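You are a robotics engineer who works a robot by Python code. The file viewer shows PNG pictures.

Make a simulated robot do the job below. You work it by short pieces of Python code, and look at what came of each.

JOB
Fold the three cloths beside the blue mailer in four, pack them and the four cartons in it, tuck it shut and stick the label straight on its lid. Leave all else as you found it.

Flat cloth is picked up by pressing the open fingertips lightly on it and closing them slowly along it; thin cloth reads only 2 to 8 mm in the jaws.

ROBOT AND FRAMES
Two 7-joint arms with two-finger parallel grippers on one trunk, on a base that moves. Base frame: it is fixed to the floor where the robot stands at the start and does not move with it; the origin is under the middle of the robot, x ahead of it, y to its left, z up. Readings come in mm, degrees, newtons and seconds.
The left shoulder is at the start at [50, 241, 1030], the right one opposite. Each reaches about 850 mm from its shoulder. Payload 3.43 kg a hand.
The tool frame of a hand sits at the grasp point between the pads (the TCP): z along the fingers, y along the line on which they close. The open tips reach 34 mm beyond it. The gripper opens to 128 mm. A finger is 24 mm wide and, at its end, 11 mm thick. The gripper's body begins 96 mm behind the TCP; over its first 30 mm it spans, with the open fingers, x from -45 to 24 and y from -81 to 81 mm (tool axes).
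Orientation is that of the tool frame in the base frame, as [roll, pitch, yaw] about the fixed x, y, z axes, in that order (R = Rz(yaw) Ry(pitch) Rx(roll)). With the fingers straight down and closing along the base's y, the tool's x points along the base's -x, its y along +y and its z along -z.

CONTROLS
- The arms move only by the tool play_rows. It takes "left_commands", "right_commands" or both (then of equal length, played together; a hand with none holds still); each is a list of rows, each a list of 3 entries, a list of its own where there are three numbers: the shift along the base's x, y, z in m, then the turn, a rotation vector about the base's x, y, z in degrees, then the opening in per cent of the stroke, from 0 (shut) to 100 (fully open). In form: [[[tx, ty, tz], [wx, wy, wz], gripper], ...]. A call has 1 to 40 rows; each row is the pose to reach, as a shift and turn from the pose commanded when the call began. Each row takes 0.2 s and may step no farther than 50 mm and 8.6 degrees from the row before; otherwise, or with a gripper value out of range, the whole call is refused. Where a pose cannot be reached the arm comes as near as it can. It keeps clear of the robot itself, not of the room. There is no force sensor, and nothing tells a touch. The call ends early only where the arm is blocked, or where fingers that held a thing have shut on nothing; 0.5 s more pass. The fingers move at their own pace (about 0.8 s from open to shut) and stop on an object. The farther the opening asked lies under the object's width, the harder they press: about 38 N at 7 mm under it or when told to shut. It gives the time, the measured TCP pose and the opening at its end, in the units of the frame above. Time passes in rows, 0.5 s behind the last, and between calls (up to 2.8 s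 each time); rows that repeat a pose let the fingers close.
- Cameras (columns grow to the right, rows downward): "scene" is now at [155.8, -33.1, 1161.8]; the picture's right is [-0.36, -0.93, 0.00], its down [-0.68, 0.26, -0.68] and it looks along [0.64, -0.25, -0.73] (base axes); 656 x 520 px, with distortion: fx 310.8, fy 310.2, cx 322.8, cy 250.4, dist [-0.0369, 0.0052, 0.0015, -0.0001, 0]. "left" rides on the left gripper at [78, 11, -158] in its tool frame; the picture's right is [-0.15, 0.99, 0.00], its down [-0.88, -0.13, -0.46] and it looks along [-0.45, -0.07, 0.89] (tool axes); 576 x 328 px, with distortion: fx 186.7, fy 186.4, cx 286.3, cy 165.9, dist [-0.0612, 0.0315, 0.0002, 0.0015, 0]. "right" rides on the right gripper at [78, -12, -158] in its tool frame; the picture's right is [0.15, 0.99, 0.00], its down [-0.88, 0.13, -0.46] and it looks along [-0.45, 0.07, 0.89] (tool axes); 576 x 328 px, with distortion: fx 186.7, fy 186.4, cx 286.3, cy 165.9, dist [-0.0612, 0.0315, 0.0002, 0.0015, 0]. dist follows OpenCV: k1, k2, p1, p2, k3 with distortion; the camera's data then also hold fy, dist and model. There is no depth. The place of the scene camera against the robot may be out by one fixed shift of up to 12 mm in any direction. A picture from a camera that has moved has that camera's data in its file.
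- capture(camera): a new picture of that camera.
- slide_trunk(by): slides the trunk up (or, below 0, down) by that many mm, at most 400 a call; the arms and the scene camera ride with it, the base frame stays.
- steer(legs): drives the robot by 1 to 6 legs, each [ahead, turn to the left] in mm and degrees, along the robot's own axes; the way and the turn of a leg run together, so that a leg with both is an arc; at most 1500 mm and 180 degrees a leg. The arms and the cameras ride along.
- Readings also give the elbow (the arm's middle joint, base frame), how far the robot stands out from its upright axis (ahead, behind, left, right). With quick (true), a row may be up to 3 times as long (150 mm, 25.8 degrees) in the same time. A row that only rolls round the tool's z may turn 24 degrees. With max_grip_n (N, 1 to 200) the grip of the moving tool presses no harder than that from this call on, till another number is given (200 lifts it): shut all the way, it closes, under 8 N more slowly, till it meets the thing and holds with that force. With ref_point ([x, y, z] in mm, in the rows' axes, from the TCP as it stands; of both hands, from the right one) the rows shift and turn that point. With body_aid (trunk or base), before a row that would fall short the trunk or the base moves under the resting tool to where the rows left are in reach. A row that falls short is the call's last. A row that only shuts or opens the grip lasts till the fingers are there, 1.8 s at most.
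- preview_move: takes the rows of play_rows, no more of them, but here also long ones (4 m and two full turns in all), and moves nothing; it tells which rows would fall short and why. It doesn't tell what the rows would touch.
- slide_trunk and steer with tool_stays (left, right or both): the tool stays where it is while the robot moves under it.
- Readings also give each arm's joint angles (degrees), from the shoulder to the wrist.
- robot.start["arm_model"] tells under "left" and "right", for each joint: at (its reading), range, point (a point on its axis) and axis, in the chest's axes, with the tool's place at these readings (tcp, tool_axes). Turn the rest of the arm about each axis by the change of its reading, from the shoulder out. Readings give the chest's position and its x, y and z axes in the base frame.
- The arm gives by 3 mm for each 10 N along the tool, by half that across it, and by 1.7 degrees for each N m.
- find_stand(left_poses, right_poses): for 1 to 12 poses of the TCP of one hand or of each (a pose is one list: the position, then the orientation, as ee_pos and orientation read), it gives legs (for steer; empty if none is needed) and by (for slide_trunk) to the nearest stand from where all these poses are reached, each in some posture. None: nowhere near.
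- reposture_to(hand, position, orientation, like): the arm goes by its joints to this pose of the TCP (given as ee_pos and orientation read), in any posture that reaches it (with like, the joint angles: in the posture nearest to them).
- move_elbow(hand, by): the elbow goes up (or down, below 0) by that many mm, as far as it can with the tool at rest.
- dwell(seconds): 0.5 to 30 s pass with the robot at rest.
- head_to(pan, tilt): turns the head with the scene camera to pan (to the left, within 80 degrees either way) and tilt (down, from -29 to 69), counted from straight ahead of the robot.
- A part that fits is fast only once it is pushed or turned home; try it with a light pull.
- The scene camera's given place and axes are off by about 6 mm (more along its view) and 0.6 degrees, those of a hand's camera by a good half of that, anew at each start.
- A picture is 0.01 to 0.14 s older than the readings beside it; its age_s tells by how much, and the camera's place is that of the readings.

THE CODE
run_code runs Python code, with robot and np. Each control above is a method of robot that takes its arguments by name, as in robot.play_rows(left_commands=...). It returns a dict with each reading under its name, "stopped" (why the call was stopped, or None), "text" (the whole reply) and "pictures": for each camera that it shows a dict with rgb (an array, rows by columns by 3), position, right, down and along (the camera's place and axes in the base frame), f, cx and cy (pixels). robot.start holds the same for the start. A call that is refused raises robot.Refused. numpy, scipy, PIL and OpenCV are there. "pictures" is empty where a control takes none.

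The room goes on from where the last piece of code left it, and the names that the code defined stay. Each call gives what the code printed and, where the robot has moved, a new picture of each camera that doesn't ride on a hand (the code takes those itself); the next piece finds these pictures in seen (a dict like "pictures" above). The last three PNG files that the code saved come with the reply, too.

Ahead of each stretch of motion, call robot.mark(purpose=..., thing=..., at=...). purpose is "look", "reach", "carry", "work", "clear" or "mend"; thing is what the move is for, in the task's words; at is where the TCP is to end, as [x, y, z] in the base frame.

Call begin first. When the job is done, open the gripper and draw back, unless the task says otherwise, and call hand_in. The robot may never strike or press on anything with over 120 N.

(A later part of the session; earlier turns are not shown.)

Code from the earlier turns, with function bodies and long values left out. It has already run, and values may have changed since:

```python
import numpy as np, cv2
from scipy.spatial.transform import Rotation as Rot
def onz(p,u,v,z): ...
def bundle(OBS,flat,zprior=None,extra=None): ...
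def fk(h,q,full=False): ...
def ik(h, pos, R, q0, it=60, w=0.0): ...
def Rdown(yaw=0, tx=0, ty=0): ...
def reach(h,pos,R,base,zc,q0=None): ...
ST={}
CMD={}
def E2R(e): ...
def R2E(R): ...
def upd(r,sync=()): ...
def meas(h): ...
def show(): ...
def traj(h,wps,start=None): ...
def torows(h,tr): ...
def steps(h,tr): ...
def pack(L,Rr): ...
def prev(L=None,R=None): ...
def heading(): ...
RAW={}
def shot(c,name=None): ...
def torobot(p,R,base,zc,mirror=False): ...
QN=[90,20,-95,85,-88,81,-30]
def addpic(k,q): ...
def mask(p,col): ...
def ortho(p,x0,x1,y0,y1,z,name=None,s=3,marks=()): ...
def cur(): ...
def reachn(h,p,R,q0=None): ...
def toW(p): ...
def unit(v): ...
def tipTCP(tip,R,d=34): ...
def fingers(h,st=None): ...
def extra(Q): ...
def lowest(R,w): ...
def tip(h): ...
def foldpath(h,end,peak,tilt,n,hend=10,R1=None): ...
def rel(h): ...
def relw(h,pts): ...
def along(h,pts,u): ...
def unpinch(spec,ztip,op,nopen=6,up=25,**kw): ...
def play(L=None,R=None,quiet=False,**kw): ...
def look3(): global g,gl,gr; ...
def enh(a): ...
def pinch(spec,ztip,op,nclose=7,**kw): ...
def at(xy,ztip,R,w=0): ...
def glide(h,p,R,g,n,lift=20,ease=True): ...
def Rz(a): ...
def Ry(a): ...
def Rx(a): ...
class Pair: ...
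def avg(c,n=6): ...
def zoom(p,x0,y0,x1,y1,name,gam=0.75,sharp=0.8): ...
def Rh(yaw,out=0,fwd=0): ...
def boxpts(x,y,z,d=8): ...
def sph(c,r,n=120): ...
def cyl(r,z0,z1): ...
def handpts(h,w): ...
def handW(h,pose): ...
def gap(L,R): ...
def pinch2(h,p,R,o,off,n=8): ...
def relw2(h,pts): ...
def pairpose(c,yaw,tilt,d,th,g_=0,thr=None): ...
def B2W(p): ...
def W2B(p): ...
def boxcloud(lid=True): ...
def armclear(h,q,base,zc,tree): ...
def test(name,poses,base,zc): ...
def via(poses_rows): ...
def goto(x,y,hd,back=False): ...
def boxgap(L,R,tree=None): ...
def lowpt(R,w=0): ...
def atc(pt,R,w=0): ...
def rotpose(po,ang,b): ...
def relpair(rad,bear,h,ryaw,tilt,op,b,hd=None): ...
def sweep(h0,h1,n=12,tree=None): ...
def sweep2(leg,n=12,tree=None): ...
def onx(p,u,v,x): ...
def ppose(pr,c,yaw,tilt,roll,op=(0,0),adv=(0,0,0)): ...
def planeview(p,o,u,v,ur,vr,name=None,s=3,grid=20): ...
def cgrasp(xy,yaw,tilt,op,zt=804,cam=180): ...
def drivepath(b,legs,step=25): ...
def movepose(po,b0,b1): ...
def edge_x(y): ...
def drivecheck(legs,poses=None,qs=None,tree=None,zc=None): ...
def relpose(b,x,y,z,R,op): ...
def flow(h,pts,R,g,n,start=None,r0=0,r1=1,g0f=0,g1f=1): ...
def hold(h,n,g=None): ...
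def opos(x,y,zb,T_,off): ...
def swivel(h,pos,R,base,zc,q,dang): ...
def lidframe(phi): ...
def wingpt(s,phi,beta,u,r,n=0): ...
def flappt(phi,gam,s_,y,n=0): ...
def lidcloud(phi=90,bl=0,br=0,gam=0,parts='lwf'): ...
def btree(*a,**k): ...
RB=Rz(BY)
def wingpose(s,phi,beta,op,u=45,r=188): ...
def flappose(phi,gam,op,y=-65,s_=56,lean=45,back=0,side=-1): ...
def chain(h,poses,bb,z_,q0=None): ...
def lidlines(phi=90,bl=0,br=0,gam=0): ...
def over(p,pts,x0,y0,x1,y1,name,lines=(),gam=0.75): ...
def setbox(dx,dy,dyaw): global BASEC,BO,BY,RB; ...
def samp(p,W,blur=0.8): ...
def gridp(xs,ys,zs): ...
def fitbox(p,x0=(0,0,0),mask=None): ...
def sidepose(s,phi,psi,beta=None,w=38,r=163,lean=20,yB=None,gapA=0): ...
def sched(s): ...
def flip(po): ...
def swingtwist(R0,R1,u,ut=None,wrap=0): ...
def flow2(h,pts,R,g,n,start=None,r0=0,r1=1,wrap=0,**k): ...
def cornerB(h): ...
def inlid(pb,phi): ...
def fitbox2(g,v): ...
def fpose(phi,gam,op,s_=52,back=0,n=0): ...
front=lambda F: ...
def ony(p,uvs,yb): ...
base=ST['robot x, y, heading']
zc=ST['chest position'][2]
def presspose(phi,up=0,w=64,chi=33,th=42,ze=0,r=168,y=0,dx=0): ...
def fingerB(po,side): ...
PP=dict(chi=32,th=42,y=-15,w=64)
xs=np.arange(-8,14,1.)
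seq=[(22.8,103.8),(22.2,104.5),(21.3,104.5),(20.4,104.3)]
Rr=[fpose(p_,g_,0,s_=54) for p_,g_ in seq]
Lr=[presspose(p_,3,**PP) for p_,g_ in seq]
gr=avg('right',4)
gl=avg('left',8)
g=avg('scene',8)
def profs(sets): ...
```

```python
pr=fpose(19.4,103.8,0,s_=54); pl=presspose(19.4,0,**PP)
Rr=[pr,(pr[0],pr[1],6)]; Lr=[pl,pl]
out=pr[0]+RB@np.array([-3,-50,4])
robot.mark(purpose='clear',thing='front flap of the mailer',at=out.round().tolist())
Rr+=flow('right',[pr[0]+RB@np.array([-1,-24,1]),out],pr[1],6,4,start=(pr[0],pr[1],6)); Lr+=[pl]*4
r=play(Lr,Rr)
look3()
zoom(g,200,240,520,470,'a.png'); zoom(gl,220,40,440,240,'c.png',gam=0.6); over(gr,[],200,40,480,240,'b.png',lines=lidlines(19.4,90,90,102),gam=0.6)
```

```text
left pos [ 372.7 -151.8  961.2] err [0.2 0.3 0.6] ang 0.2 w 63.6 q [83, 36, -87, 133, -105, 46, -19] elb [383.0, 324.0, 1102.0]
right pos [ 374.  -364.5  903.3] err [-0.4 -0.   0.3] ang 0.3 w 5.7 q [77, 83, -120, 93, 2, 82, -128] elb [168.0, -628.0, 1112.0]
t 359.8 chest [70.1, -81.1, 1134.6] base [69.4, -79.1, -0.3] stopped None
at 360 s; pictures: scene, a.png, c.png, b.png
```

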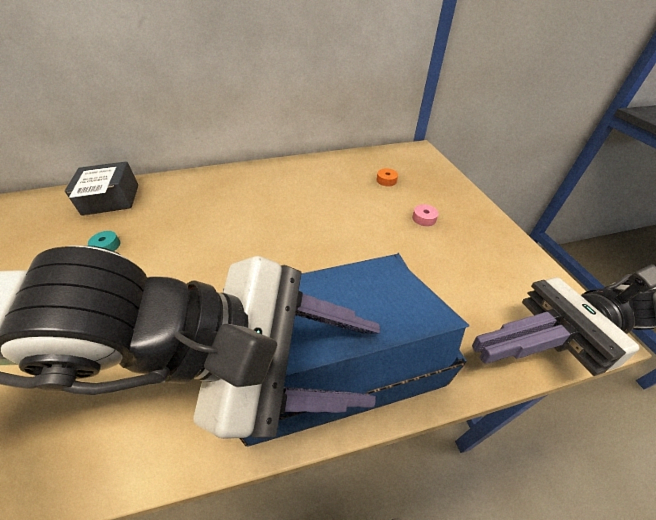

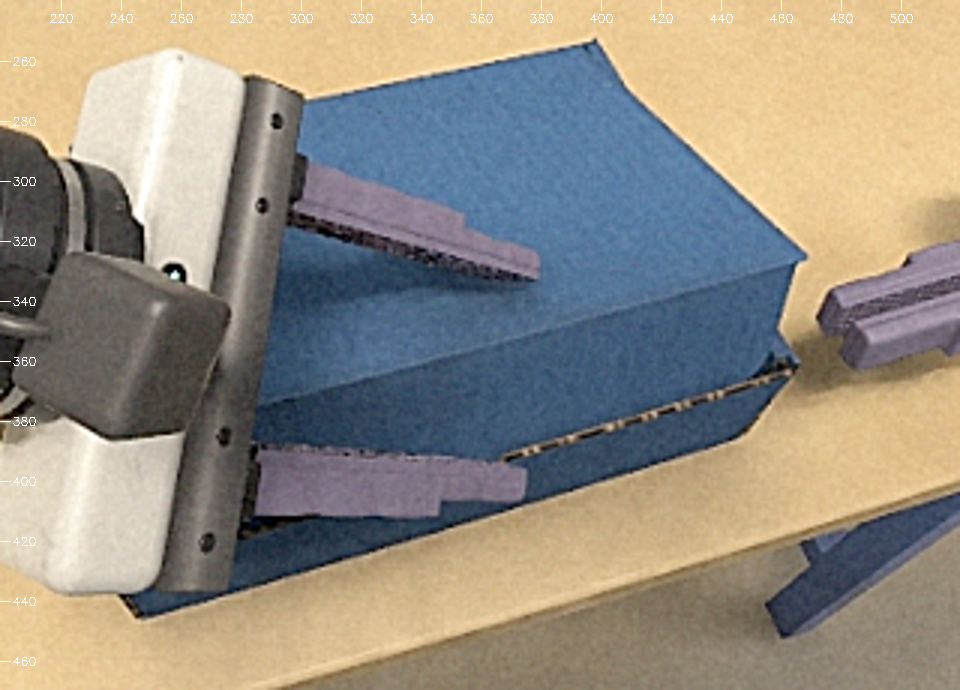

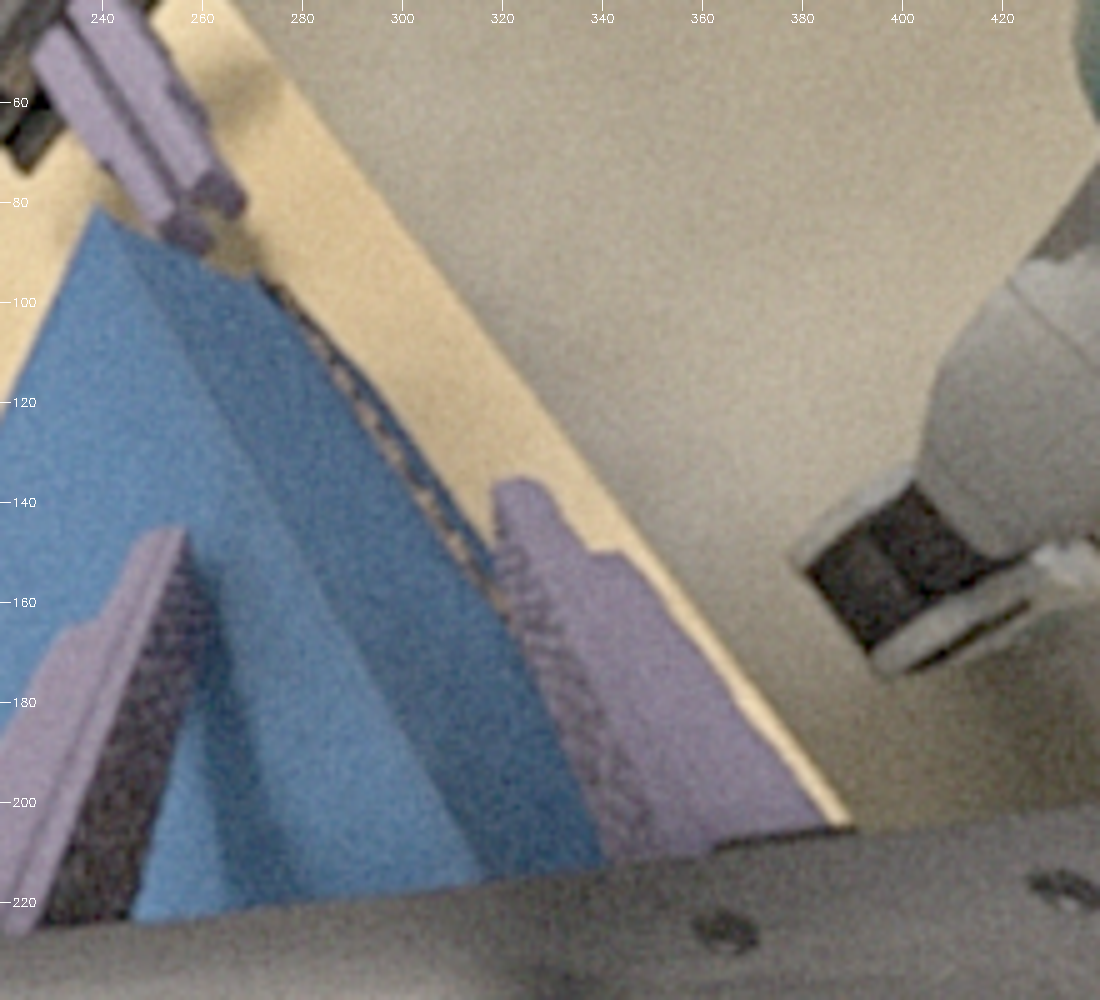

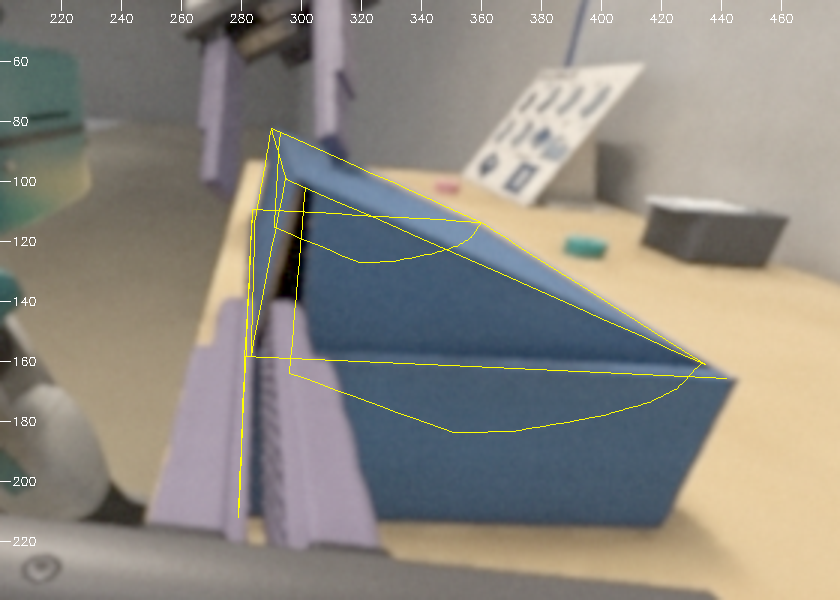

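```python
setbox(-38.03+1.5,-9.88,0.85+0.3)
Lr=[presspose(p_,0,**PP) for p_ in (17.8,15.2,12.2,9.2,6.4,4,2.2,1)]
robot.mark(purpose='work',thing='lid of the mailer',at=Lr[-1][0].round().tolist())
r=play(Lr,None)
look3()
zoom(g,200,240,520,470,'a.png'); zoom(gl,200,40,440,240,'c.png',gam=0.6); over(gr,[],240,60,480,240,'b.png',lines=lidlines(1,90,90,90),gam=0.6)
```

```text
left pos [ 364.4 -152.3  908.5] err [0.3 0.2 0.8] ang 0.4 w 63.6 q [76, 36, -92, 133, -116, 43, -18] elb [378.0, 323.0, 1071.0]
right pos [ 374.1 -364.1  903.5] err [-0.3  0.4  0.5] ang 0.2 w 5.7 q [77, 83, -120, 94, 2, 82, -128] elb [168.0, -629.0, 1112.0]
t 361.7 chest [70.1, -81.0, 1133.7] base [69.4, -79.1, -0.3] stopped None
at 362 s; pictures: scene, a.png, c.png, b.png
```

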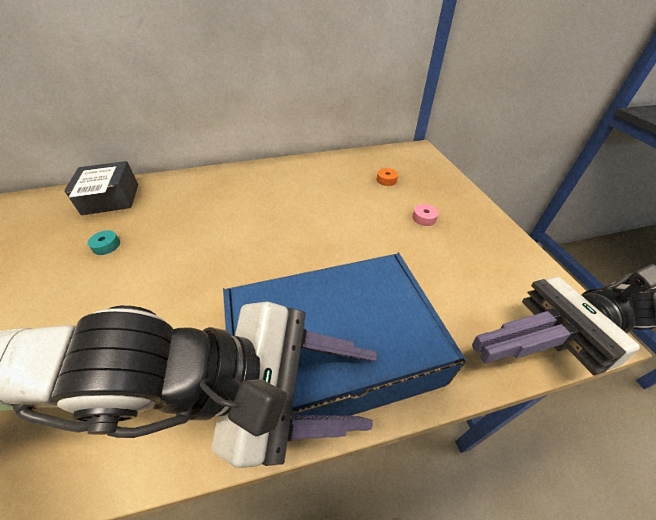

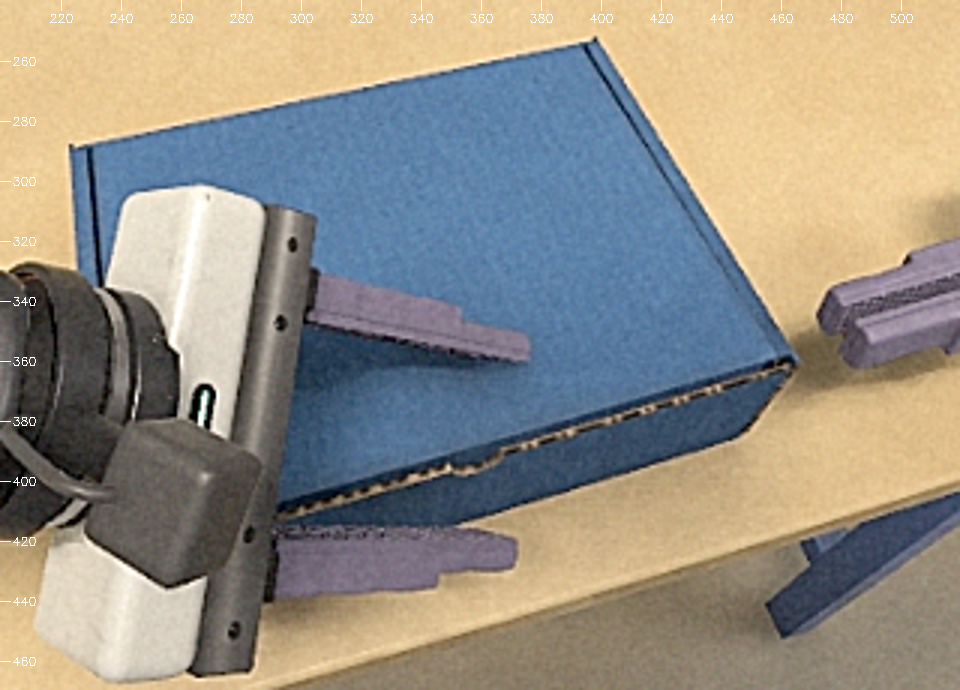

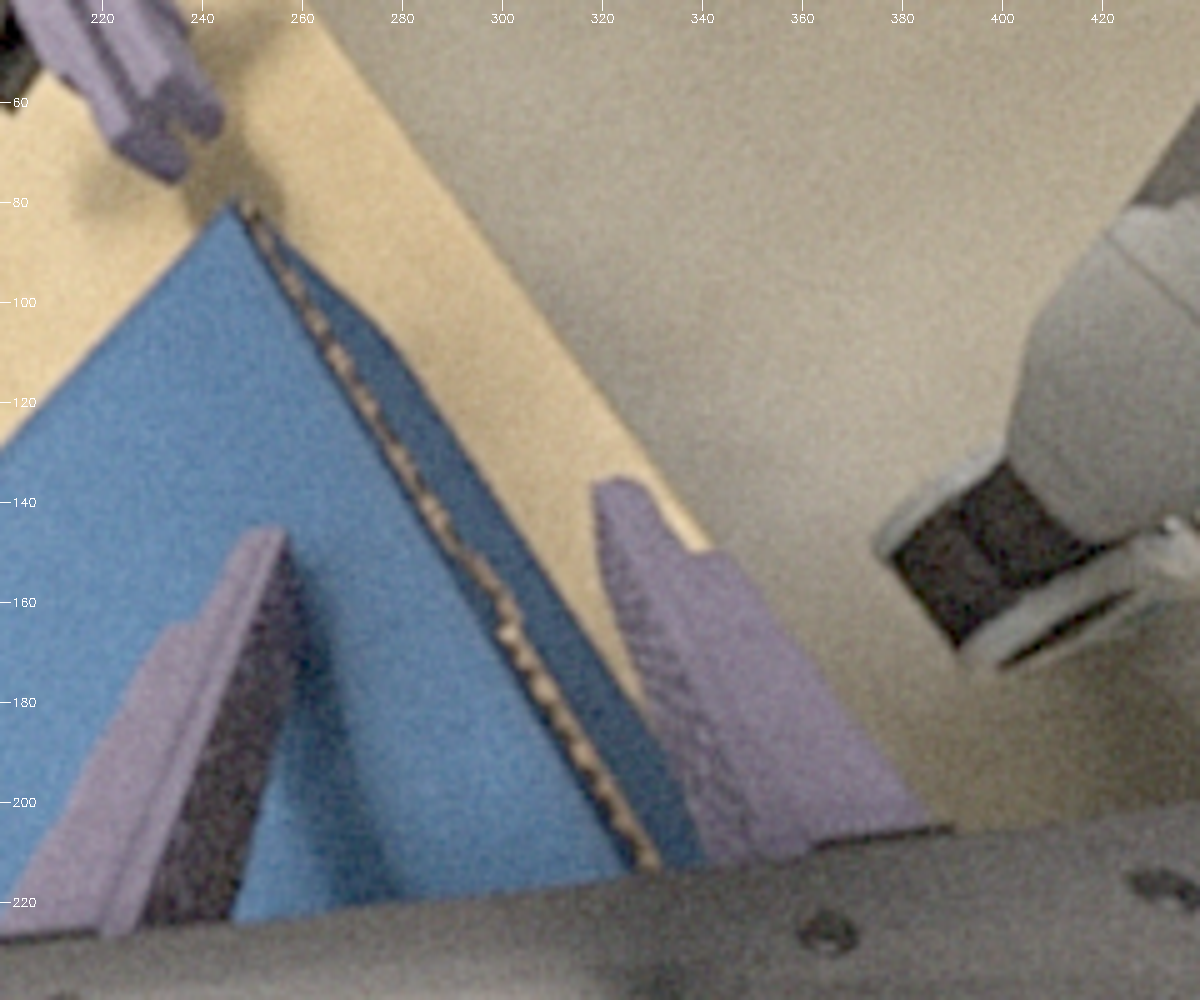

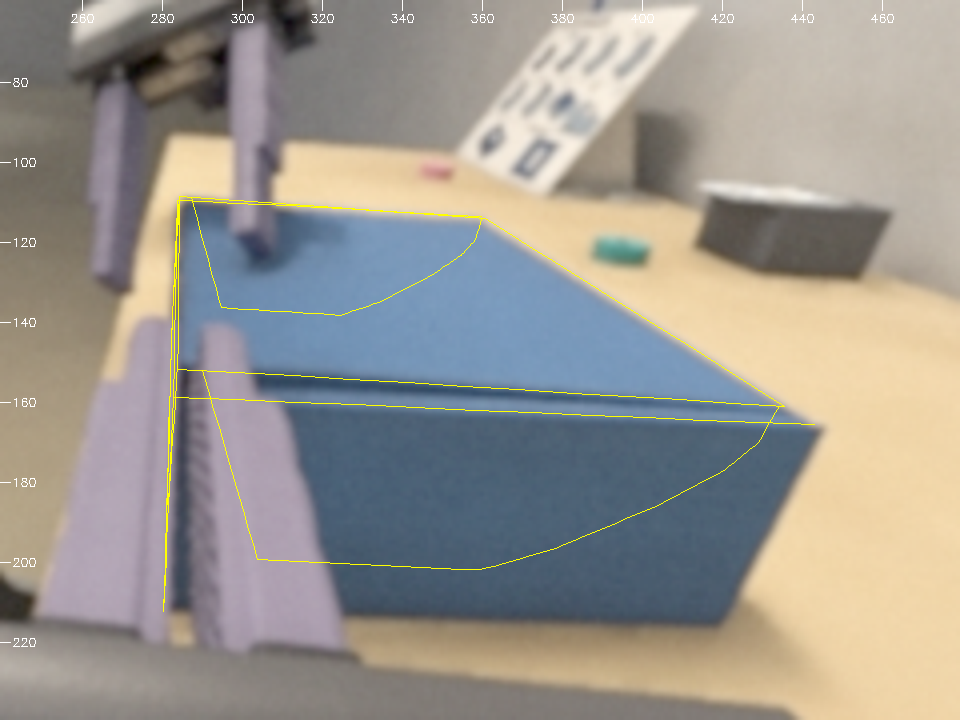

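```python
pz=presspose(-1.2,0,**PP)
robot.mark(purpose='work',thing='lid of the mailer',at=pz[0].round().tolist())
up=presspose(0,9,**{**PP,'y':-24},dx=8)
Lr=[presspose(-0.2,0,**PP),pz,pz,presspose(0,2,**PP),up]
r=play(Lr,None)
gr=avg('right',4); gl=avg('left',4); g=avg('scene',4)
zoom(g,200,240,520,470,'a.png'); zoom(gl,200,40,440,240,'c.png',gam=0.6); over(gr,[],240,60,480,240,'b.png',lines=lidlines(0,90,90,90),gam=0.6)
print(fingerB(up,1).round())
```

```text
left pos [ 372.5 -161.   914. ] err [0.1 0.1 0.2] ang 0.4 w 63.6 q [77, 34, -91, 131, -113, 43, -18] elb [384.0, 314.0, 1074.0]
right pos [ 374.2 -364.1  903.4] err [-0.2  0.4  0.4] ang 0.3 w 5.7 q [77, 83, -120, 94, 2, 82, -128] elb [168.0, -629.0, 1111.0]
t 363.1 chest [70.2, -81.1, 1133.6] base [69.4, -79.1, -0.3] stopped None
[[-12.  -1.  71.]
 [-22.   3.  67.]
 [-25. -15.  86.]
 [-34. -11.  82.]
 [-12.  24.  94.]
 [-28.  30.  87.]
 [-25.  10. 109.]
 [-40.  17. 102.]]
at 363 s; pictures: scene, a.png, c.png, b.png
```

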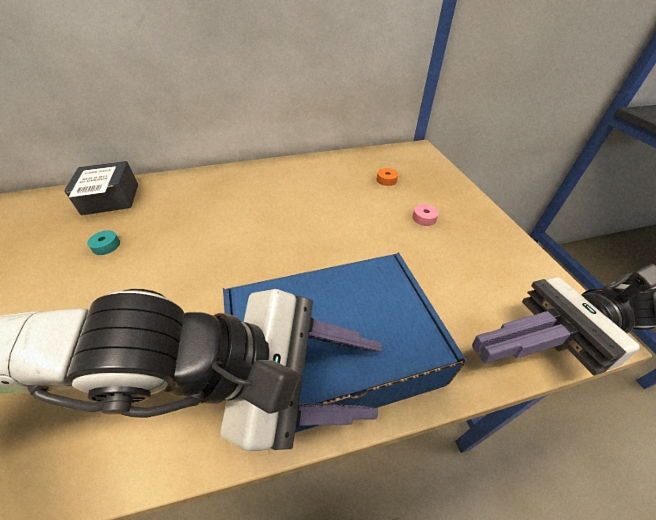

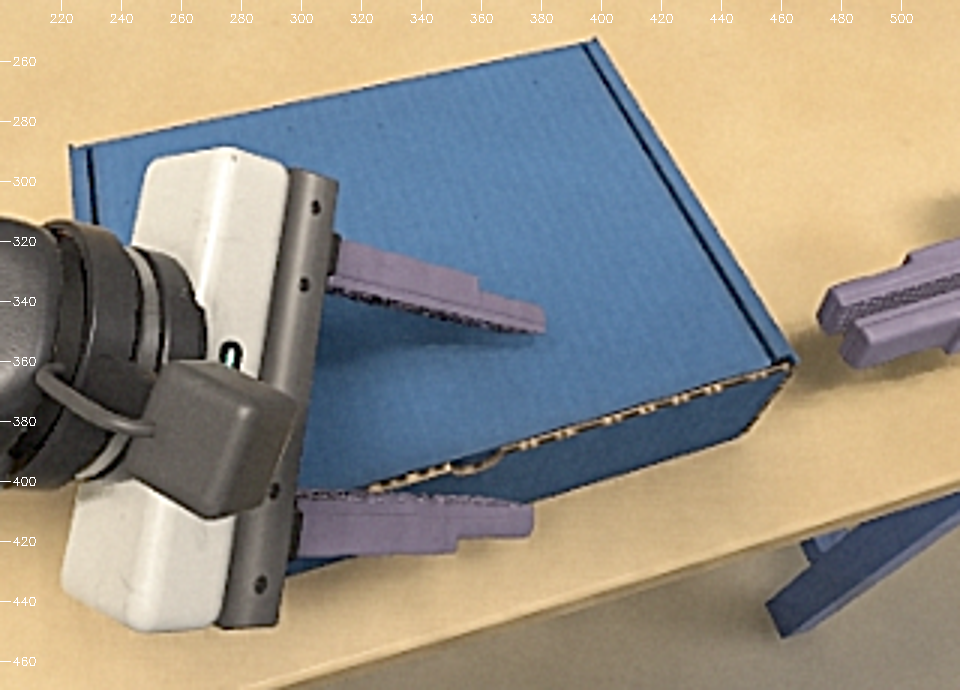

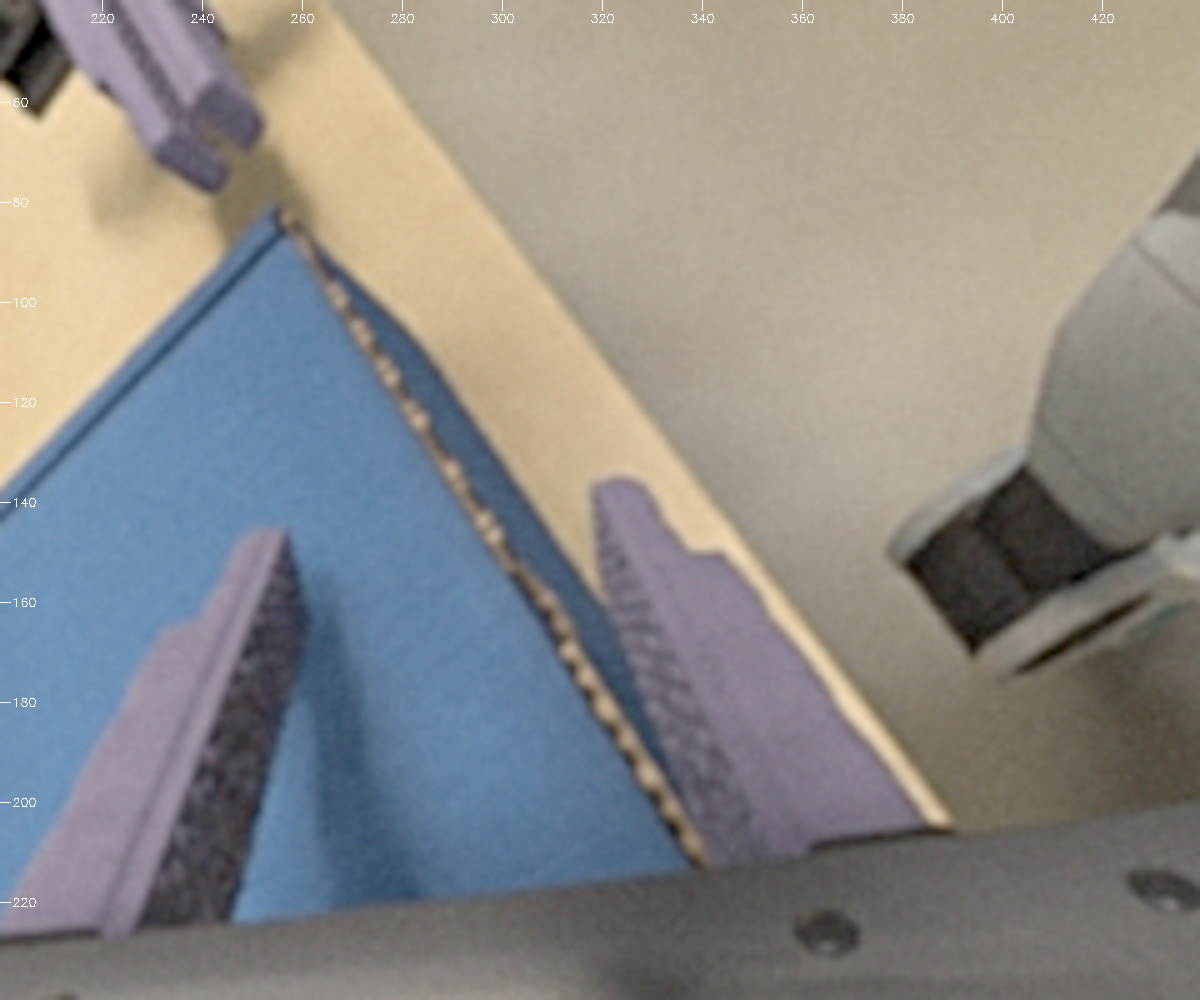

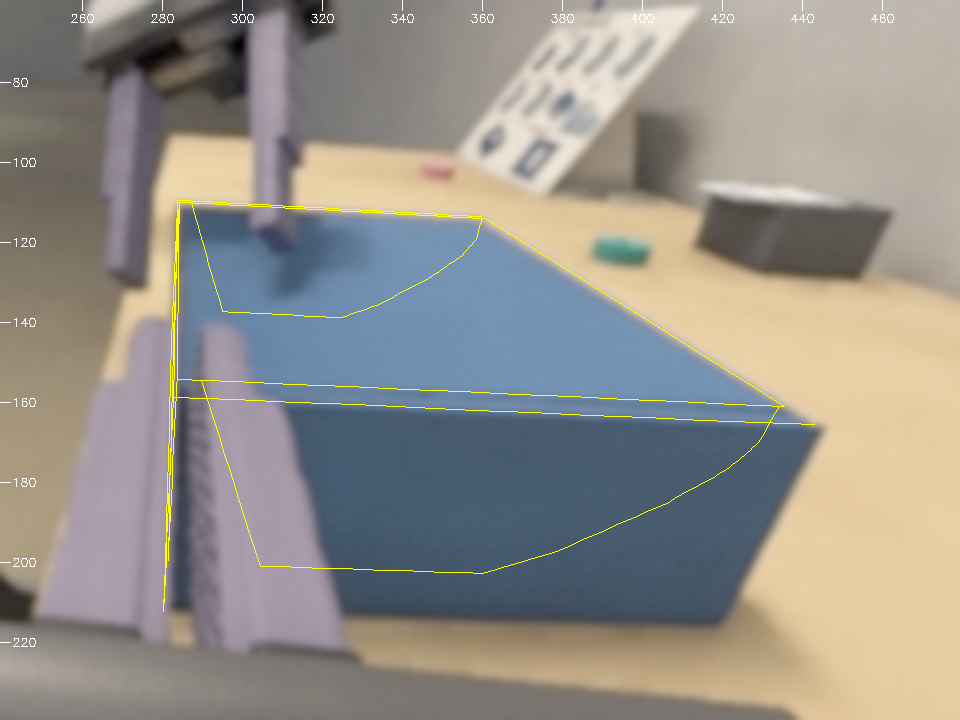

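```python
p0,R0=CMD['left']
a=p0+RB@np.array([10,-2,-3]); b=a+np.array([37,8,0.])
robot.mark(purpose='mend',thing='blue mailer',at=b.round().tolist())
Lr=flow('left',[a,b],R0,64,8)
r=play(Lr,None)
gr=avg('right',4); gl=avg('left',4); g=avg('scene',8)
setbox(0,-2,0.8)
over(g,[],150,200,520,470,'a.png',lines=lidlines(0,90,90,90)[:1]+lidlines(0,90,90,90)[4:]); zoom(g,50,145,150,225,'b.png',gam=1)
```

```text
left pos [ 418.8 -154.7  911.4] err [-0.7 -0.   0.6] ang 0.3 w 63.6 q [79, 35, -92, 123, -103, 40, -30] elb [383.0, 320.0, 1084.0]
right pos [ 374.1 -364.1  903.5] err [-0.3  0.4  0.5] ang 0.3 w 5.7 q [77, 83, -120, 94, 2, 82, -128] elb [168.0, -628.0, 1112.0]
t 365.1 chest [70.0, -81.1, 1133.8] base [69.4, -79.1, -0.3] stopped None
at 365 s; pictures: scene, a.png, b.png
```

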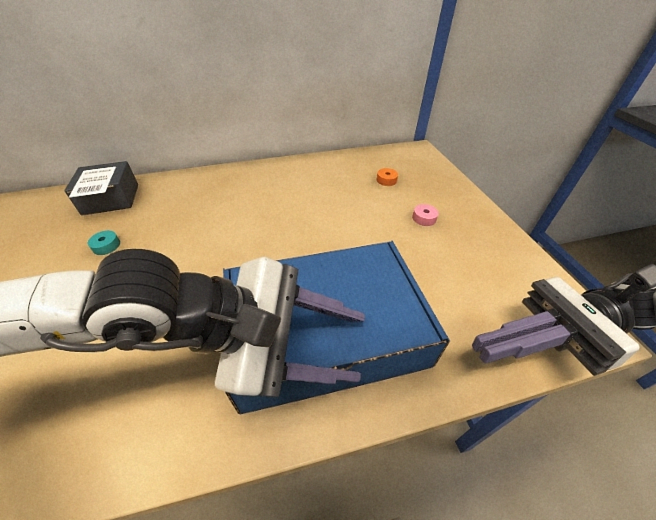

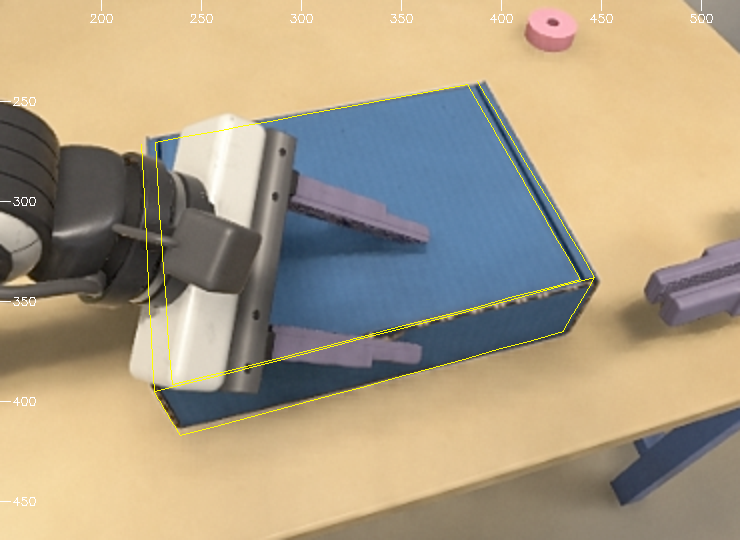

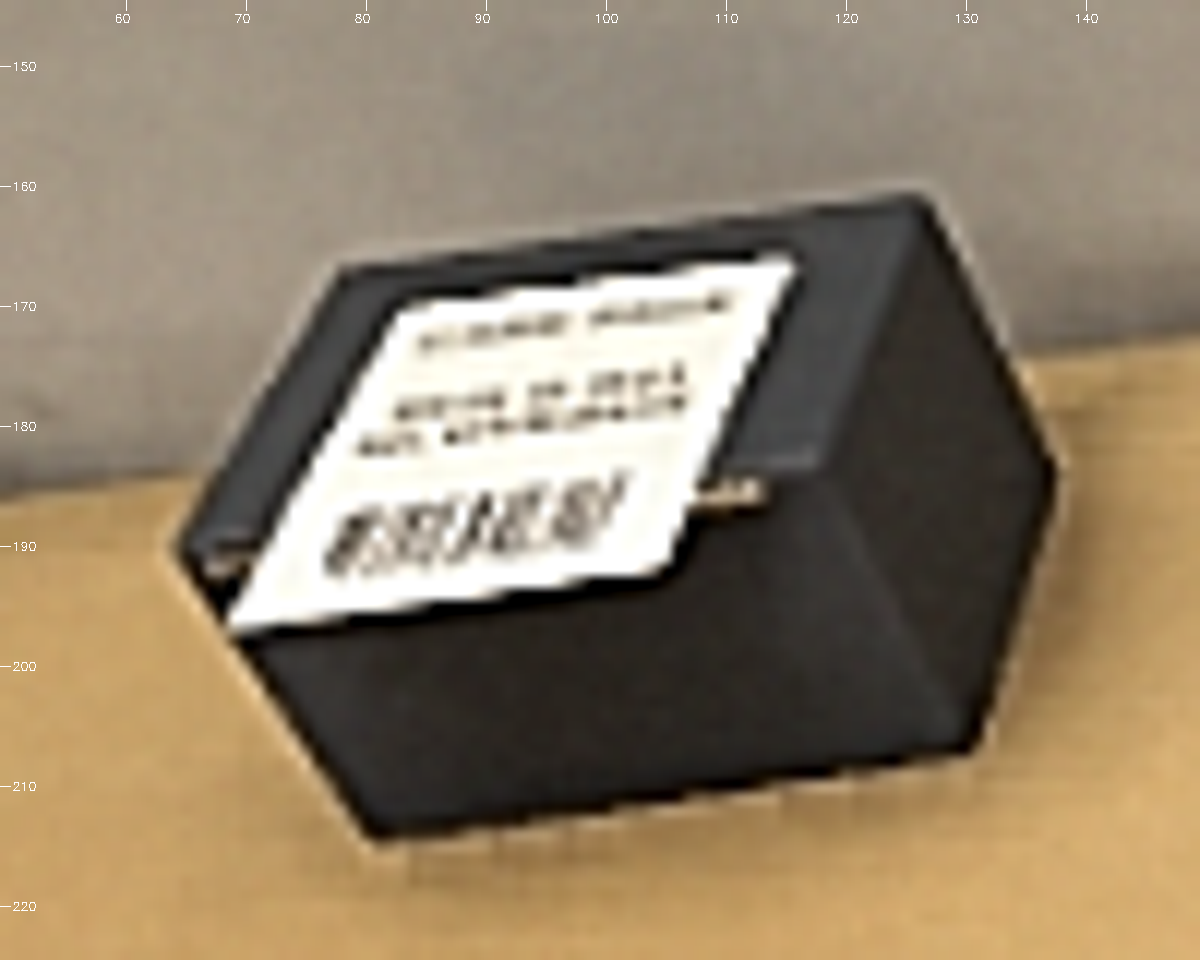

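```python
B_=[onz(g,u,v,800.) for u,v in[(80.5,215),(130.5,207.5),(137.5,184)]]
print('bottom',np.round(B_))
for z in (855,860,865,870):
    print(z,'top',np.round([onz(g,u,v,z) for u,v in[(64,190),(118,184),(126,160.5),(77.5,166.5)]])[:,:2].tolist())
    L_=np.array([onz(g,u,v,z) for u,v in[(68,197),(105.5,191.5),(116,165.5),(83,170)]]);print('   label',np.round(L_)[:,:2].tolist(),np.linalg.norm(np.diff(np.vstack([L_,L_[:1]]),axis=0),axis=1).round())
print(list(RAW.keys()))
```

```text
bottom [[ 943.  358.  800.]
 [ 946.  241.  800.]
 [1056.  244.  800.]]
855 top [[976.0, 378.0], [972.0, 253.0], [1091.0, 259.0], [1089.0, 382.0]]
   label [[941.0, 357.0], [944.0, 275.0], [1069.0, 280.0], [1066.0, 361.0]] [ 83. 125.  81. 124.]
860 top [[967.0, 372.0], [963.0, 249.0], [1081.0, 255.0], [1079.0, 376.0]]
   label [[933.0, 352.0], [936.0, 271.0], [1059.0, 275.0], [1056.0, 356.0]] [ 82. 123.  80. 123.]
865 top [[958.0, 367.0], [954.0, 245.0], [1070.0, 251.0], [1069.0, 371.0]]
   label [[925.0, 347.0], [928.0, 266.0], [1049.0, 271.0], [1046.0, 350.0]] [ 81. 122.  79. 121.]
870 top [[949.0, 361.0], [946.0, 241.0], [1060.0, 247.0], [1058.0, 365.0]]
   label [[916.0, 341.0], [919.0, 262.0], [1039.0, 267.0], [1036.0, 345.0]] [ 80. 120.  79. 120.]
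['e', 'el', 'er', 'f', 'fl', 'fr', 'gl', 'gr', 'g', 'pur_l', 'pur_s', 'p1l', 'p1s', 'hl', 'hr', 'gA', 'pack', 'c0', 'c0l', 'c0r']
at 365 s; pictures: none, as the robot has not moved
```

```python
front=lambda F:(F[:,0]<60)&(F[:,1]<-30)|(F[:,1]<-120)
zoom(g,70,215,140,270,'a.png',gam=1)
def labpose(tip,th,yaw=0,side=1,w=0):
    """hand pointing ahead and down by th, closing up-down; tip = middle between the fingertips; side=1: camera on the left"""
    T=np.radians(th); a=np.array([np.cos(T),0,-np.sin(T)]); x=np.array([0,side,0.])
    R=Rz(yaw)@np.column_stack([x,np.cross(a,x),a]); return (np.array(tip,float)-34*R[:,2],R,w)
for side in (1,-1):
    print('side',side)
    for z_ in (1134,1090,1060): print(' pick',z_,reach('left',*labpose((935,305,870),16,2,side)[:2],base,z_,QN))
    for bx in (-50,-90,-130):
        for z_ in (1060,1134):
            print(' ',bx,z_,end=' '); test('place',[labpose((460,-162,905),14,1,side),(np.array([548,-162,886+34.]),Rdown(0),40)],[bx,-79,-0.3],z_)
```

```text
side 1
 pick 1134 (array([  68.,   26.,  -76.,   28., -163.,    3., -171.]), np.float64(4.5), np.float64(37.5))
 pick 1090 (array([  77.,   32.,  -95.,   39., -163.,    9., -171.]), np.float64(8.1), np.float64(20.8))
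 pick 1060 (array([  84.,   34., -106.,   43., -163.,   10., -171.]), np.float64(5.6), np.float64(12.2))
  -50 1060 place      | l [118, -21, -124, 107, -134, 94, -129] e0/0 arm59 hand3 ch193 | r [102, 6, -96, 44, -78, 95, -141] e0/0 arm39 hand1 ch490
  -50 1134 place      | l [103, -22, -130, 102, -144, 99, -128] e1/0 arm51 hand3 ch193 | r [95, 7, -96, 49, -83, 89, -139] e0/0 arm71 hand1 ch490
  -90 1060 place      | l [116, -18, -126, 102, -138, 89, -133] e0/0 arm71 hand3 ch233 | r [99, -14, -91, 3, -87, 99, -163] e6/0 arm32 hand1 ch530
  -90 1134 place      | l [103, -20, -131, 96, -146, 92, -131] e0/0 arm66 hand3 ch233 | r [92, -9, -91, 13, -88, 92, -159] e0/0 arm60 hand1 ch530
  -130 1060 place      | l [114, -16, -127, 96, -141, 84, -137] e0/0 arm85 hand3 ch273 | r [99, -12, -92, 5, -85, 96, -163] e34/3 arm41 hand1 ch570
  -130 1134 place      | l [101, -18, -132, 90, -149, 86, -135] e0/0 arm79 hand3 ch273 | r [92, -12, -93, 6, -87, 90, -163] e29/2 arm64 hand1 ch570
side -1
 pick 1134 (array([  62.,   24.,  -52.,   28., -132.,    5.,  -82.]), np.float64(0.0), np.float64(0.0))
 pick 1090 (array([  64.,   29.,  -55.,   38., -147.,   13.,  -63.]), np.float64(0.0), np.float64(0.0))
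 pick 1060 (array([  69.,   33.,  -64.,   43., -147.,   15.,  -54.]), np.float64(0.0), np.float64(0.0))
  -50 1060 place      | l [115, -18, -122, 107, -137, 97, 48] e0/0 arm50 hand3 ch193 | r [102, 6, -96, 44, -78, 95, -141] e0/0 arm39 hand1 ch490
  -50 1134 place      | l [101, -20, -128, 102, -147, 100, 49] e0/0 arm47 hand3 ch193 | r [95, 7, -96, 49, -83, 89, -139] e0/0 arm71 hand1 ch490
  -90 1060 place      | l [112, -15, -123, 102, -142, 93, 43] e0/0 arm63 hand3 ch233 | r [99, -14, -91, 3, -87, 99, -163] e6/0 arm32 hand1 ch530
  -90 1134 place      | l [99, -17, -129, 96, -150, 94, 45] e0/0 arm57 hand3 ch233 | r [92, -9, -91, 13, -88, 92, -159] e0/0 arm60 hand1 ch530
  -130 1060 place      | l [109, -12, -123, 96, -146, 88, 38] e0/0 arm75 hand3 ch273 | r [99, -12, -92, 5, -85, 96, -163] e34/3 arm41 hand1 ch570
  -130 1134 place      | l [98, -15, -129, 90, -153, 89, 41] e0/0 arm73 hand3 ch273 | r [92, -12, -93, 6, -87, 90, -163] e29/2 arm64 hand1 ch570
at 365 s; pictures: a.png
```

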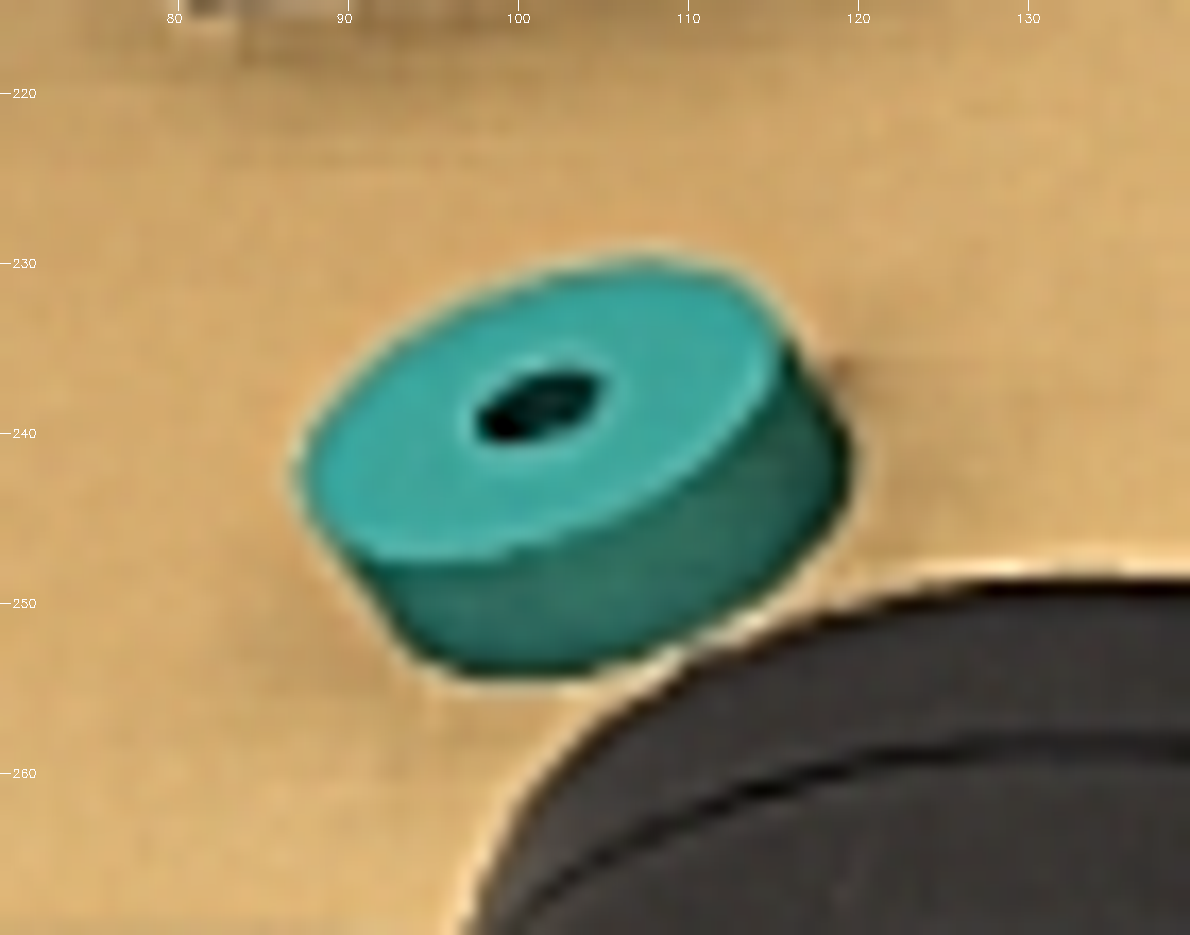

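```python
for z in (814,818,822):
    print(z,np.round([onz(g,u,v,z) for u,v in[(101.3,238.7),(87,242),(116,235),(107,230),(95,247.5)]])[:,:2].tolist())
print('bottom',np.round([onz(g,u,v,800.) for u,v in[(119.7,242),(99.5,254.6)]]))
def dabpose(tip,lean=35,az=40,w=0,cam=1):
    """right hand leaning by lean toward azimuth az (from +x to +y); closing axis level"""
    a=np.array([np.sin(np.radians(lean))*np.cos(np.radians(az)),np.sin(np.radians(lean))*np.sin(np.radians(az)),-np.cos(np.radians(lean))])
    y=np.array([-np.sin(np.radians(az)),np.cos(np.radians(az)),0])*cam; x=np.cross(y,a); R=np.column_stack([x,y,a])
    return (np.array(tip,float)-34*a+[0,0,12*np.sin(np.radians(lean))],R,w)
BOXT=btree(0,90,90,90)
for L_,tn in((-180,0),(-240,0),(-300,0),(-240,15),(-240,30),(-300,30)):
    hd=np.radians(tn); bb=[69.4+L_*(np.sin(hd)/hd if tn else 1),-79+L_*((1-np.cos(hd))/hd if tn else 0),tn-0.3]
    for lean,az in((0,0),(30,45)):
        print(L_,tn,lean,end=' '); test('',[labpose((460,-162,905),14,1,-1),dabpose((548,-162,886),lean,az,cam=1 if lean==0 else -1)],bb,1134)
```

```text
814 [[820.0, 271.0], [816.0, 300.0], [826.0, 242.0], [848.0, 266.0], [793.0, 277.0]]
818 [[815.0, 268.0], [811.0, 296.0], [821.0, 239.0], [843.0, 263.0], [788.0, 274.0]]
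822 [[810.0, 265.0], [806.0, 293.0], [815.0, 236.0], [838.0, 260.0], [784.0, 271.0]]
bottom [[817. 238. 800.]
 [784. 272. 800.]]
-180 0 0            | l [99, -16, -129, 93, -152, 91, 43] e0/0 arm173 hand8 ch253 | r [92, -7, -92, 15, -87, 91, -158] e16/1 arm207 hand1 ch550
-180 0 30            | l [99, -16, -129, 93, -152, 91, 43] e0/0 arm173 hand8 ch253 | r [87, 28, -86, 72, -93, 61, -2] e0/0 arm190 hand0 ch508
-240 0 0            | l [96, -14, -128, 82, -155, 82, 37] e0/0 arm176 hand8 ch313 | r [92, -10, -93, 6, -86, 86, -163] e57/5 arm214 hand1 ch610
-240 0 30            | l [96, -14, -128, 82, -155, 82, 37] e0/0 arm176 hand8 ch313 | r [87, 16, -84, 46, -87, 63, -18] e0/0 arm191 hand0 ch568
-300 0 0            | l [92, -13, -127, 69, -157, 72, 32] e0/0 arm176 hand8 ch373 | r [92, -5, -93, 15, -86, 85, -158] e115/6 arm218 hand1 ch670
-300 0 30            | l [92, -13, -127, 69, -157, 72, 32] e0/0 arm176 hand8 ch373 | r [87, 1, -82, 15, -81, 64, -36] e26/1 arm181 hand0 ch628
-240 15 0            | l [91, -22, -124, 74, -162, 73, 30] e2/0 arm174 hand8 ch284 | r [92, 8, -92, 17, -87, 90, -156] e16/1 arm207 hand1 ch643
-240 15 30            | l [91, -22, -124, 74, -162, 73, 30] e2/0 arm174 hand8 ch284 | r [86, 42, -85, 72, -93, 61, 0] e0/0 arm187 hand0 ch599
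-240 30 0            | l [88, -22, -122, 70, -163, 65, 27] e111/12 arm151 hand8 ch245 | r [95, 38, -96, 50, -85, 90, -138] e0/0 arm211 hand1 ch999
-240 30 30            | l [88, -22, -122, 70, -163, 65, 27] e111/12 arm151 hand8 ch245 | r [84, 66, -84, 91, -98, 62, 12] e0/0 arm187 hand0 ch999
-300 30 0            | l [85, -22, -123, 55, -163, 54, 23] e142/13 arm151 hand8 ch307 | r [92, 15, -92, 3, -88, 91, -162] e14/1 arm209 hand1 ch999
-300 30 30            | l [85, -22, -123, 55, -163, 54, 23] e142/13 arm151 hand8 ch307 | r [85, 56, -84, 73, -94, 61, 2] e0/0 arm186 hand0 ch999
at 365 s; pictures: none, as the robot has not moved
```

```python
TH=18
gp=labpose((934,307,870),TH,2,-1,30); pre=(gp[0]-55*gp[1][:,2],gp[1],30)
print('turn',np.degrees(Rot.from_matrix(pre[1]@CMD['left'][1].T).magnitude()))
p0=CMD['left'][0]
Lr=flow('left',[p0+[-4,10,42],[520,20,1000],[700,235,965],pre[0]],pre[1],30,21,r0=0.1,r1=0.92,g0f=0.2,g1f=0.6)
setbox(0,-3,-0.3); BOXT=btree(0,90,90,90)
print(boxgap(Lr,None)); print([round(handW('left',l)[:,2].min()) for l in Lr])
prev(Lr,None)
print(robot.preview_move(left_commands=torows('left',Lr+[gp]))['text'])
for c in chain('left',Lr[::3]+[pre,gp],base,zc,ST['left_joint angles']): print(c)
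```

```text
turn 77.80326880397178
[[9, 26, 32, 40, 49, 57, 62, 70, 84, 103, 129, 159, 192, 225, 235, 228, 220, 211, 205, 210, 219]]
[888, 907, 917, 926, 935, 943, 948, 950, 950, 948, 945, 941, 936, 930, 923, 915, 905, 894, 878, 864, 854]
rows 21 {'left': (np.float64(44.9), np.float64(4.5))}
every row is in reach
every row is in reach
([77, 35, -85, 124, -101, 46, -31], np.float64(0.0), np.float64(0.0))
([81, 42, -79, 131, -104, 53, -25], np.float64(0.0), np.float64(0.0))
([82, 58, -75, 131, -102, 55, -34], np.float64(0.0), np.float64(0.0))
([77, 69, -73, 125, -107, 50, -45], np.float64(0.0), np.float64(0.0))
([70, 72, -71, 114, -117, 41, -50], np.float64(0.0), np.float64(0.0))
([59, 64, -63, 98, -136, 35, -46], np.float64(0.0), np.float64(0.0))
([41, 41, -33, 78, -160, 32, -57], np.float64(0.0), np.float64(0.0))
([44, 29, -23, 60, -156, 26, -77], np.float64(0.0), np.float64(0.0))
([62, 24, -47, 29, -129, 9, -89], np.float64(0.0), np.float64(0.0))
at 365 s; pictures: scene
```

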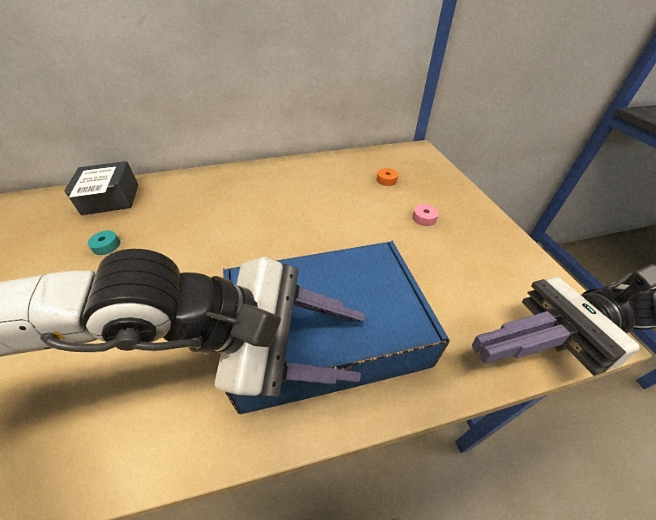

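```python
RAW['lab0']=g
Lr=flow('left',[p0+[-9,4,18],p0+[4,24,56],[520,20,1000],[700,235,965],pre[0]],pre[1],30,22,r0=0.12,r1=0.92,g0f=0.2,g1f=0.6)
print(boxgap(Lr[:6],None))
robot.mark(purpose='reach',thing='label',at=gp[0].round().tolist())
r=play(Lr,None)
gl=avg('left',8); g=avg('scene',8)
LAB=np.array([[916,341,870],[919,262,870],[1039,267,870],[1036,345,870],[916,341,870]],float)
DISP=[np.array([[949,361,870],[946,241,870],[1060,247,870],[1058,365,870],[949,361,870]],float),np.array([[943,358,800],[946,241,800],[946,241,870]],float)]
over(gl,[],200,20,420,220,'a.png',lines=[LAB]+DISP,gam=0.7); zoom(gl,200,20,420,220,'b.png',gam=0.8)
```

```text
[[11, 24, 35, 42, 50, 56]]
left pos [849.3 304.3 896.6] err [-0.1  0.3 -0.9] ang 0.3 w 29.4 q [53, 39, -50, 60, -161, 21, -48] elb [329.0, 342.0, 993.0]
right pos [ 374.2 -364.3  903.4] err [-0.2  0.2  0.4] ang 0.3 w 5.7 q [77, 83, -120, 94, 2, 82, -128] elb [168.0, -628.0, 1112.0]
t 370.2 chest [70.1, -81.1, 1134.2] base [69.4, -79.1, -0.3] stopped None
at 370 s; pictures: scene, a.png, b.png
```

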